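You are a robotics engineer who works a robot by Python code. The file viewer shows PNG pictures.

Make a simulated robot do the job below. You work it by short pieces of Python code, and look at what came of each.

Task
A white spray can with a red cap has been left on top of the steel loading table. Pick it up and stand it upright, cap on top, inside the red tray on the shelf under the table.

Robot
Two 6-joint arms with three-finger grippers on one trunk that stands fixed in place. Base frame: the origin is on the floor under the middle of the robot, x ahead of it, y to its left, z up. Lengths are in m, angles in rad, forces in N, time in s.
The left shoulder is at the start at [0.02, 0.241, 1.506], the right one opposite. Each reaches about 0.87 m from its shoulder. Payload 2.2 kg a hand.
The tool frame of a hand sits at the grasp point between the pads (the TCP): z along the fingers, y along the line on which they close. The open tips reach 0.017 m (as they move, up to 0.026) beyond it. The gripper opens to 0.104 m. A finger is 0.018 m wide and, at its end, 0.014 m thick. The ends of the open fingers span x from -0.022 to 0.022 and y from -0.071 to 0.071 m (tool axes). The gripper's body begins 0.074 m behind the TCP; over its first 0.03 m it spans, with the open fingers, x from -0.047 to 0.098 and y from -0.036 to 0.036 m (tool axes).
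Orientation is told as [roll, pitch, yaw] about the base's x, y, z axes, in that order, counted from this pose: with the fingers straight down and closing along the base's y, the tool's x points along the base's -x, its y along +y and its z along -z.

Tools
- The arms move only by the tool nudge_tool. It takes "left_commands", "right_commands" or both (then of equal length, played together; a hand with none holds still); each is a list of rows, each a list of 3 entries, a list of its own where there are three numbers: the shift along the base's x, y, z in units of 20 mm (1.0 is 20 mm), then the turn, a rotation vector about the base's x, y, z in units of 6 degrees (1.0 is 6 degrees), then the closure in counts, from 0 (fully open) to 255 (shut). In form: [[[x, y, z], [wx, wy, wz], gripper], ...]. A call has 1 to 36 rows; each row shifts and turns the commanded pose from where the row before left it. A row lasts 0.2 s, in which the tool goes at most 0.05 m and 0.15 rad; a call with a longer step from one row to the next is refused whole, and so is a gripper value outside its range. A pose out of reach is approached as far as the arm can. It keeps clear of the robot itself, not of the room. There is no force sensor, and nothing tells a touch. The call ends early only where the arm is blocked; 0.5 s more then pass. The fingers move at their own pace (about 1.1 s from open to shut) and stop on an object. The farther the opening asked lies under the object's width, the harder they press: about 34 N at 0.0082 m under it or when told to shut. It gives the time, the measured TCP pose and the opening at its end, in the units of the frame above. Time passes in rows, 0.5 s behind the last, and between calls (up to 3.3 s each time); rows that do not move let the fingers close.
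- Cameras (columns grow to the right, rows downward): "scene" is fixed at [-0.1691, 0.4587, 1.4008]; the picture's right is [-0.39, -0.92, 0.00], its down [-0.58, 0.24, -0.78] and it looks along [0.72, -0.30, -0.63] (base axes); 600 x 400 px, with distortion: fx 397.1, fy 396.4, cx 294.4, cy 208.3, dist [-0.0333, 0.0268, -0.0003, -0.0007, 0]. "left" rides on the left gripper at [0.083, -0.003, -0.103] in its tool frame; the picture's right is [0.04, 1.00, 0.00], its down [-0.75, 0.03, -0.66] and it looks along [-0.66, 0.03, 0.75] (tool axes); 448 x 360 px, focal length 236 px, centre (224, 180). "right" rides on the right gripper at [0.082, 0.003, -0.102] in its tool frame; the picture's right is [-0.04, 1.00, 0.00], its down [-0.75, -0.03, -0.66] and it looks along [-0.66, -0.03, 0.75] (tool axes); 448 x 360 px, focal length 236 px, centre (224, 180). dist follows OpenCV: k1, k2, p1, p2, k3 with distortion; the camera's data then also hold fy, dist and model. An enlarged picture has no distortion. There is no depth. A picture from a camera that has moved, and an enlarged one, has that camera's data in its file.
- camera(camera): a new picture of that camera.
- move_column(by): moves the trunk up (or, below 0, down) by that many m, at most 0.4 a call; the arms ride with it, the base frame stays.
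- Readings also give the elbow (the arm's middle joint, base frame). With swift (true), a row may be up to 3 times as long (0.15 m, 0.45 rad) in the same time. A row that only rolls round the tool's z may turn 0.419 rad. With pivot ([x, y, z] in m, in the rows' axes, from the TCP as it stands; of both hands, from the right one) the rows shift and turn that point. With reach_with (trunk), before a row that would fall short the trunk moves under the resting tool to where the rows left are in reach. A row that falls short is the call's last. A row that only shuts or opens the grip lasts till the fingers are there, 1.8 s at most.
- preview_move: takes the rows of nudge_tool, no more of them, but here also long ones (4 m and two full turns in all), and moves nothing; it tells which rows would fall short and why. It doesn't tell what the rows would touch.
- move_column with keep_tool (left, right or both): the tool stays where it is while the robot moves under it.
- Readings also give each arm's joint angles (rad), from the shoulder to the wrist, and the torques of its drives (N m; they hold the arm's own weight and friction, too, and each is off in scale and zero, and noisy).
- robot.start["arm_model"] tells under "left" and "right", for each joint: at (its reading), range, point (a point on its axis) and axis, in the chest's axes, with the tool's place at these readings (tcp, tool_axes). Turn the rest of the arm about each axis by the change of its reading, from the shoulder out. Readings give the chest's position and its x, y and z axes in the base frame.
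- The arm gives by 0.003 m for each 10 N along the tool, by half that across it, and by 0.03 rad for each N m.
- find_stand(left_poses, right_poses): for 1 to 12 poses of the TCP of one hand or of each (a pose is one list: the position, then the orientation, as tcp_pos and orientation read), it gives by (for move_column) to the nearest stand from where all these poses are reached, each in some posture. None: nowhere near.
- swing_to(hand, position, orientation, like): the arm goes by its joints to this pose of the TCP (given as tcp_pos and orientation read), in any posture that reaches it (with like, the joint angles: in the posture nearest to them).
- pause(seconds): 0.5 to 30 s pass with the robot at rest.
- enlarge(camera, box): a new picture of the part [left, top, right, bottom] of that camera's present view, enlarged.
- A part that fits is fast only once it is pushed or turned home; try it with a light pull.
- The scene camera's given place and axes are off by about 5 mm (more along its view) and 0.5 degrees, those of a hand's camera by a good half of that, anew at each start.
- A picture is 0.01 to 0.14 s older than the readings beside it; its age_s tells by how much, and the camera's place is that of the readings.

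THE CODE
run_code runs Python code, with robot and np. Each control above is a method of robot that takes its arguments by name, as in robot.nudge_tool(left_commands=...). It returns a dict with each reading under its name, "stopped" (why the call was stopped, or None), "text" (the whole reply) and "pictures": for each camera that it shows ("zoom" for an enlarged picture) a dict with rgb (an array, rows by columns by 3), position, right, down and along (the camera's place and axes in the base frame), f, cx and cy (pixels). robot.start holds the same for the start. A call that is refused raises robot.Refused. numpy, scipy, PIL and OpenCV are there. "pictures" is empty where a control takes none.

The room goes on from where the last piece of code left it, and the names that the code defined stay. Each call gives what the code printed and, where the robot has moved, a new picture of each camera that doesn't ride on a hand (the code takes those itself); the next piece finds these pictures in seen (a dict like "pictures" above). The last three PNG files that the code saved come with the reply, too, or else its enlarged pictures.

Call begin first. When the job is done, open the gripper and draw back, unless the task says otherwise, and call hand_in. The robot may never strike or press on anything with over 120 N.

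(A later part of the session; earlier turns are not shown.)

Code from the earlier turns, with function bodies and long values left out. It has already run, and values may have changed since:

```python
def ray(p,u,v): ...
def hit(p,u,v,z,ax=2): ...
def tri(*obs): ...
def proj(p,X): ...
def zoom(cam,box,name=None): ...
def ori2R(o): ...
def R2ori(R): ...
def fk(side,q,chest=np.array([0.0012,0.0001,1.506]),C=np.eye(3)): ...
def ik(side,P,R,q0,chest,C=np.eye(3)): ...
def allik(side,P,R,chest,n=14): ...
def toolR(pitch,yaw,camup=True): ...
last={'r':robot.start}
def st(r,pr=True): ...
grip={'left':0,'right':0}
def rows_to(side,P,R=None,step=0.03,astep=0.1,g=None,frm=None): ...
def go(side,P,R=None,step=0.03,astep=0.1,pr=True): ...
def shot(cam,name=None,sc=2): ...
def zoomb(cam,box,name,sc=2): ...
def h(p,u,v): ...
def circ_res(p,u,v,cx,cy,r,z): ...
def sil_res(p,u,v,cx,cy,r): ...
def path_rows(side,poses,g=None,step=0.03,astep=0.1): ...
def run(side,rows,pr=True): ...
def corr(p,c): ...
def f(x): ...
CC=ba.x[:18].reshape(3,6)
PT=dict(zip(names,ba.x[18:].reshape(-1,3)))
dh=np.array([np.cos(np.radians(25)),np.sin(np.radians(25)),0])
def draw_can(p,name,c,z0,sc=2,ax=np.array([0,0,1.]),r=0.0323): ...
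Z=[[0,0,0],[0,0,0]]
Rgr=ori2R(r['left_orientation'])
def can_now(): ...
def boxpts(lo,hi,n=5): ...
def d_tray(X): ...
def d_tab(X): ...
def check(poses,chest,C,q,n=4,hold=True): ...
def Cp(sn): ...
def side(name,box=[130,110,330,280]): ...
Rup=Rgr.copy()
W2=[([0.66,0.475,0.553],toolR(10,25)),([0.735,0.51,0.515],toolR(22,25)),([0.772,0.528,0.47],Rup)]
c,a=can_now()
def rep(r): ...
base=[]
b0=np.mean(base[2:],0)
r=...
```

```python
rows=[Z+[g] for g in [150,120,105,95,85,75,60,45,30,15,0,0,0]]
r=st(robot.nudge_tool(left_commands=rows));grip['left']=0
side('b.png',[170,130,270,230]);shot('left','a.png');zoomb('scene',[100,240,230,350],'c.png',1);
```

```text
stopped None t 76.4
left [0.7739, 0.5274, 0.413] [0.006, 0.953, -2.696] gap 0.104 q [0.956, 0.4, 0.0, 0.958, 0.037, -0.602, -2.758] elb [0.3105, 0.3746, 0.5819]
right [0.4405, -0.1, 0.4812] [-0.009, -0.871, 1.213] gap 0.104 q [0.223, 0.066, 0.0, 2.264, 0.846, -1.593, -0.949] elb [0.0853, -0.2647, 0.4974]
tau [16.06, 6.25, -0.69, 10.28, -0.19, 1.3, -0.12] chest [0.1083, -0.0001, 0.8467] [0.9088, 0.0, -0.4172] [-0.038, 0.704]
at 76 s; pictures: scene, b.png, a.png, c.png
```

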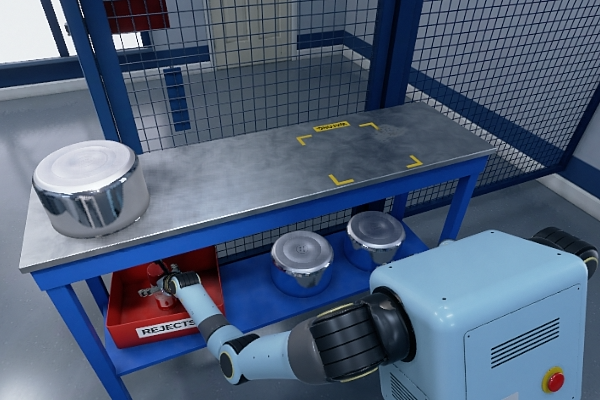

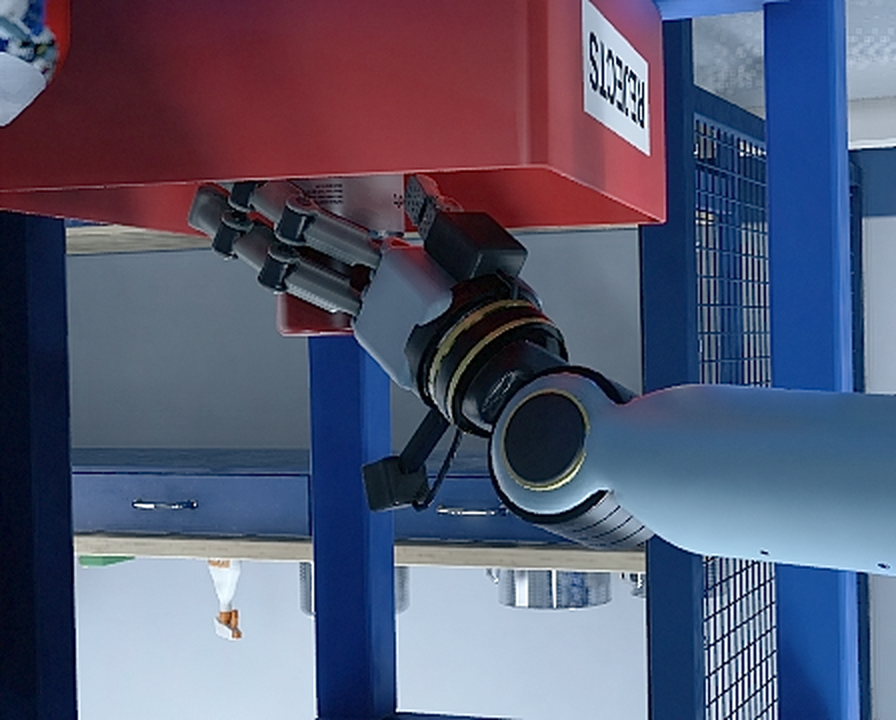

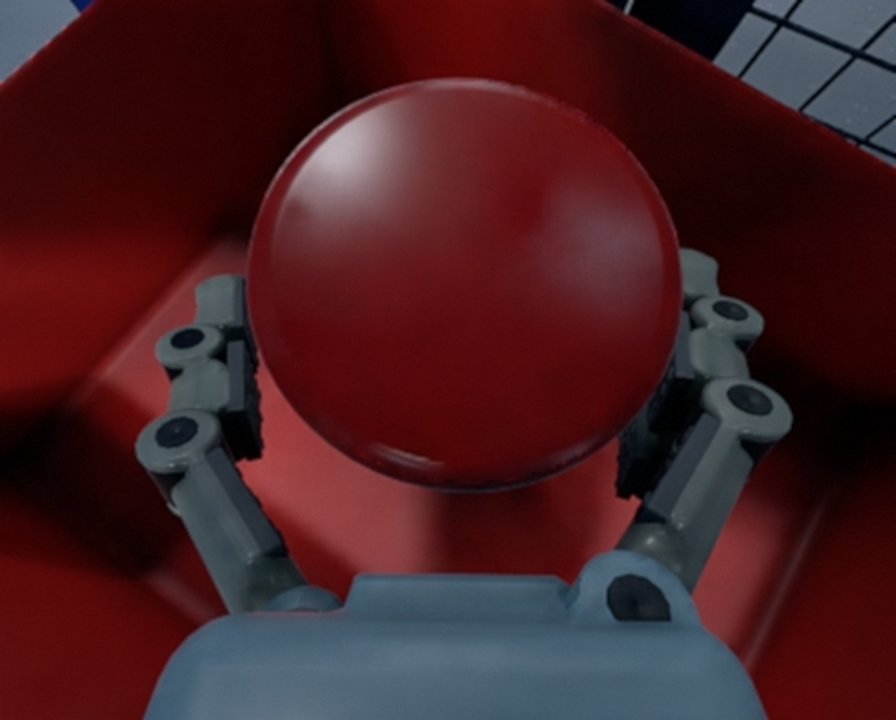

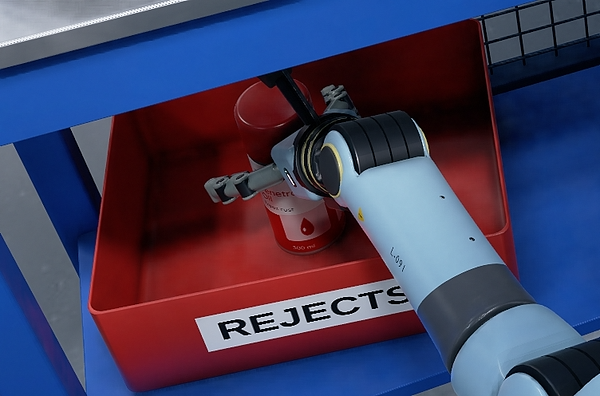

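```python
r=last['r'];P=np.array(r['left_tcp_pos']);R=ori2R(r['left_orientation'])
Wb=[(P-0.075*dh+[0,0,0.075],R),([0.64,0.465,0.515],toolR(18,25)),([0.49,0.395,0.53],toolR(14,25))]
check([(P,R)]+Wb,np.array(r['chest position']),Cp(.417),np.array(r['left_joint angles']),3)
rows=path_rows('left',Wb,step=0.012,astep=0.05);print(len(rows))
print(robot.preview_move(left_commands=path_rows('left',Wb,step=0.03))['text'])
run('left',path_rows('left',Wb[:1],step=0.01))
side('b.png');shot('left','a.png');
```

```text
[0.751 0.517 0.438] can tray 0.087 tab 0.213 | hand tray 0.031 tab 0.113 | fore tray 0.081 tab 0.086 up 0.219 [ 0.85  0.43  0.    1.19  0.04 -0.74 -2.71] e 0.000
[0.729 0.506 0.463] can tray 0.066 tab 0.188 | hand tray 0.045 tab 0.088 | fore tray 0.110 tab 0.062 up 0.244 [ 0.77  0.46  0.    1.38  0.06 -0.86 -2.67] e 0.000
[0.706 0.496 0.488] can tray 0.045 tab 0.163 | hand tray 0.062 tab 0.063 | fore tray 0.140 tab 0.037 up 0.262 [ 0.7   0.5   0.    1.55  0.07 -0.96 -2.62] e 0.000
[0.684 0.485 0.497] can tray 0.032 tab 0.152 | hand tray 0.058 tab 0.059 | fore tray 0.143 tab 0.048 up 0.289 [ 0.59  0.51  0.    1.68 -0.03 -0.9  -2.52] e 0.000
[0.662 0.475 0.506] can tray 0.019 tab 0.141 | hand tray 0.061 tab 0.057 | fore tray 0.148 tab 0.067 up 0.311 [ 0.48  0.52  0.    1.78 -0.15 -0.84 -2.4 ] e 0.000
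[0.64  0.465 0.515] can tray 0.009 tab 0.131 | hand tray 0.070 tab 0.056 | fore tray 0.156 tab 0.090 up 0.327 [ 0.38  0.52  0.    1.87 -0.31 -0.78 -2.27] e 0.000
[0.59  0.442 0.52 ] can tray 0.001 tab 0.126 | hand tray 0.076 tab 0.059 | fore tray 0.193 tab 0.122 up 0.335 [ 0.22  0.53  0.    2.04 -0.41 -0.83 -2.16] e 0.000
[0.54  0.418 0.525] can tray 0.014 tab 0.121 | hand tray 0.083 tab 0.074 | fore tray 0.236 tab 0.160 up 0.335 [ 0.06  0.52  0.    2.19 -0.54 -0.86 -2.08] e 0.000
[0.49  0.395 0.53 ] can tray 0.057 tab 0.124 | hand tray 0.112 tab 0.109 | fore tray 0.283 tab 0.203 up 0.335 [-0.1   0.47  0.    2.32 -0.68 -0.85 -2.02] e 0.000
30
every row is in reach
stopped None t 79.0
left [0.705, 0.4964, 0.4879] [0.006, 0.953, -2.696] gap 0.104 q [0.696, 0.504, 0.0, 1.562, 0.075, -0.967, -2.621] elb [0.2355, 0.4077, 0.5551]
right [0.4405, -0.1, 0.4812] [-0.009, -0.871, 1.213] gap 0.104 q [0.223, 0.066, 0.0, 2.264, 0.846, -1.593, -0.949] elb [0.0853, -0.2647, 0.4974]
tau [12.87, 8.05, -0.88, 9.06, -0.52, 1.22, -0.2] chest [0.1082, -0.0001, 0.8467] [0.9089, -0.0001, -0.4171] [-0.038, 0.704]
at 79 s; pictures: scene, b.png, a.png
```

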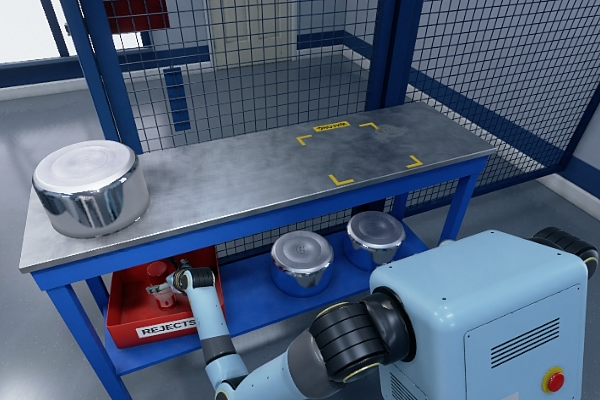

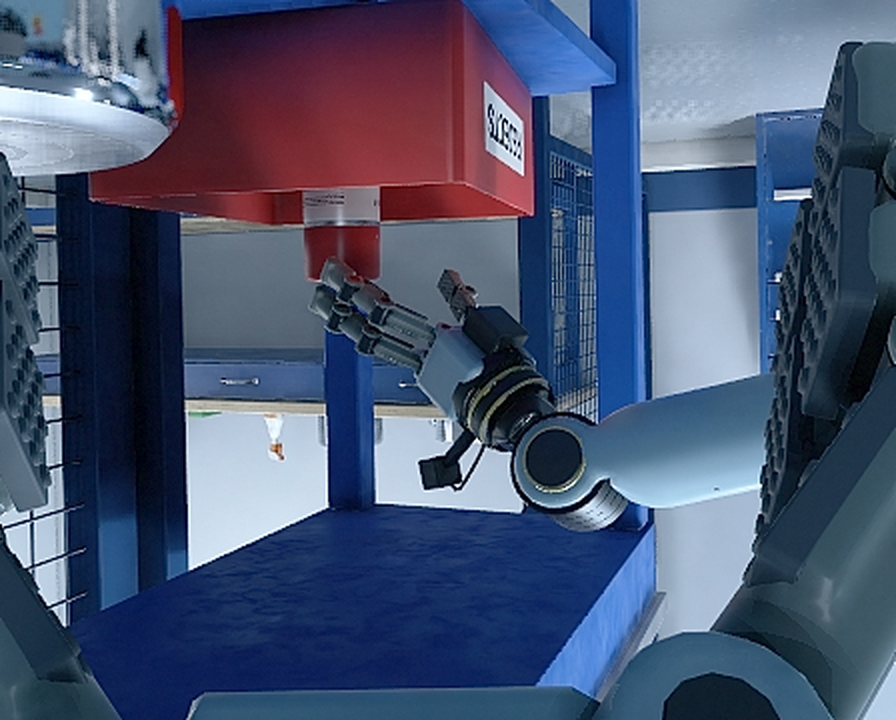

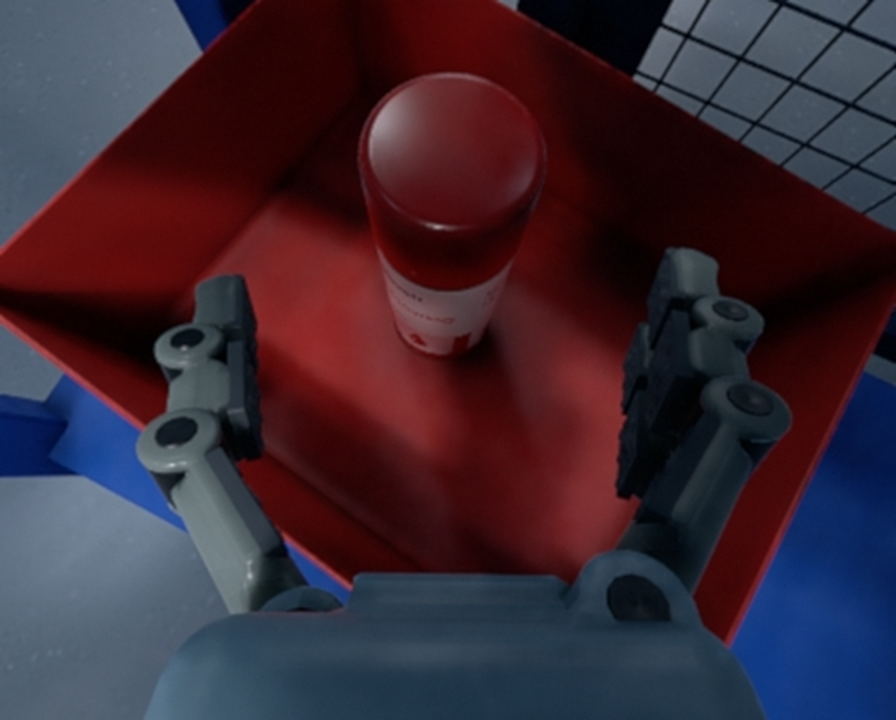

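```python
run('left',path_rows('left',Wb[1:],step=0.015,astep=0.05))
st(robot.pause(seconds=2),False)
p=shot('left');draw_can(corr(p,CC[0]),'a.png',[0.771,0.526],0.301)
for n in ['rimFR','rimFL','rimBR','rimBL']: print(n,(proj(corr(p,CC[0]),PT[n])*2+.5).round())
side('b.png');zoomb('scene',[10,220,280,400],'c.png',1);
```

```text
stopped None t 83.4
left [0.4887, 0.3944, 0.5301] [-0.011, 1.33, -2.719] gap 0.104 q [-0.103, 0.471, 0.0, 2.328, -0.684, -0.85, -2.021] elb [-0.0036, 0.3985, 0.5576]
right [0.4405, -0.1, 0.4812] [-0.009, -0.871, 1.213] gap 0.104 q [0.223, 0.066, 0.0, 2.264, 0.846, -1.593, -0.949] elb [0.0853, -0.2647, 0.4974]
tau [1.32, 3.63, -0.99, 9.24, -1.24, 0.81, -0.16] chest [0.1082, -0.0001, 0.8467] [0.9089, 0.0, -0.417] [-0.038, 0.704]
rimFR [571. 338.]
rimFL [191. 144.]
rimBR [699. 139.]
rimBL [393.  35.]
at 85 s; pictures: scene, a.png, b.png, c.png
```

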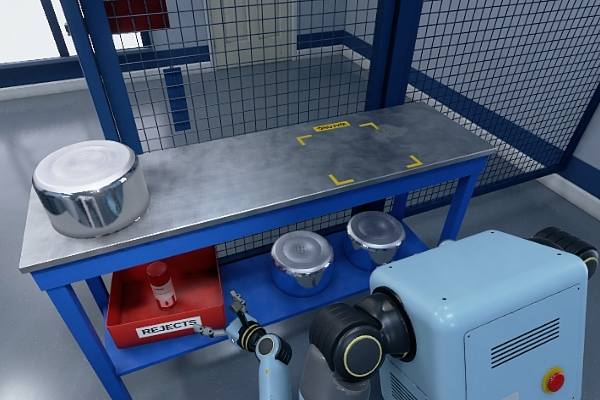

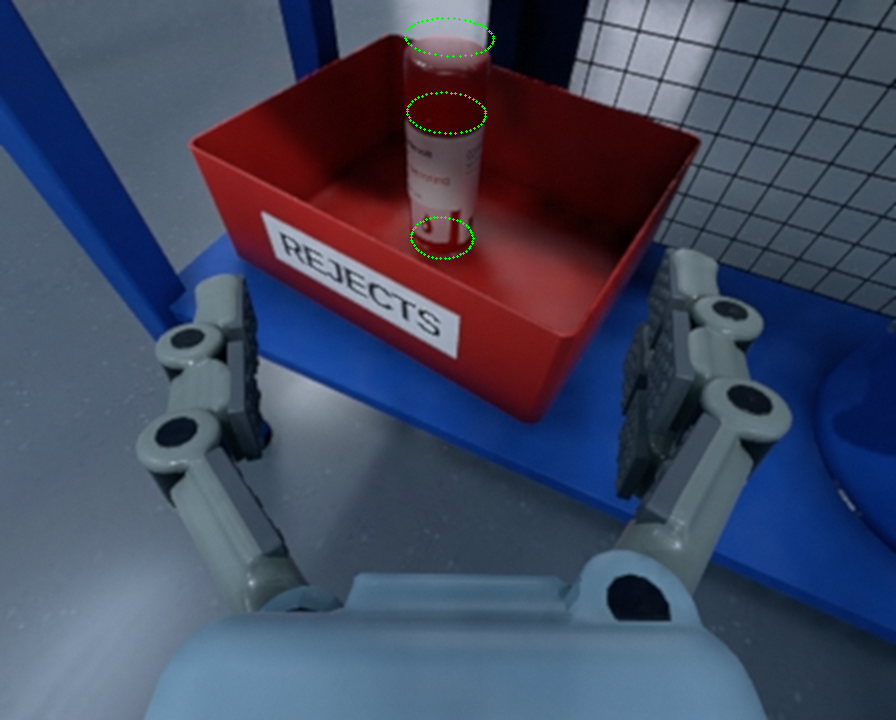

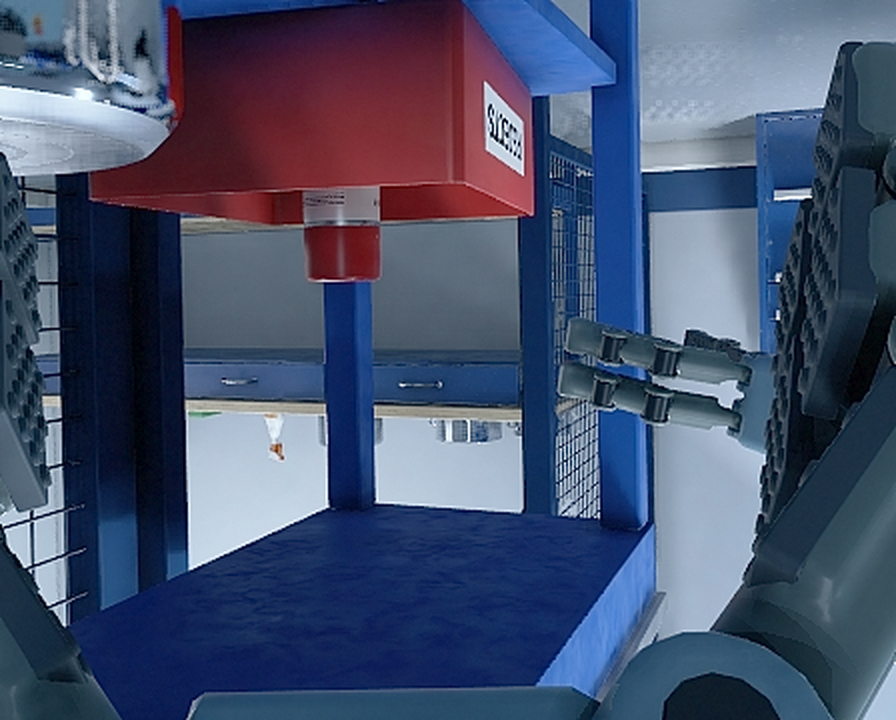

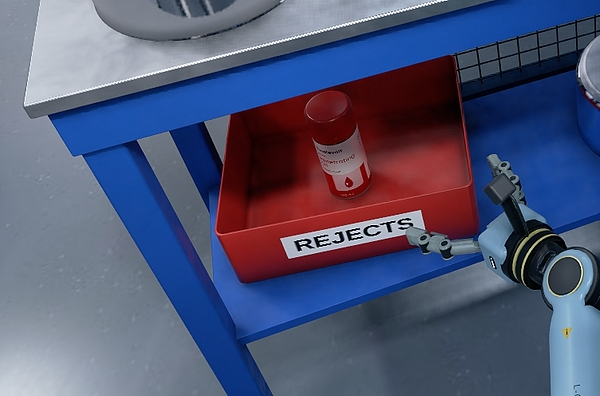

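Request:
hand_in()

```text
Handed in.
```

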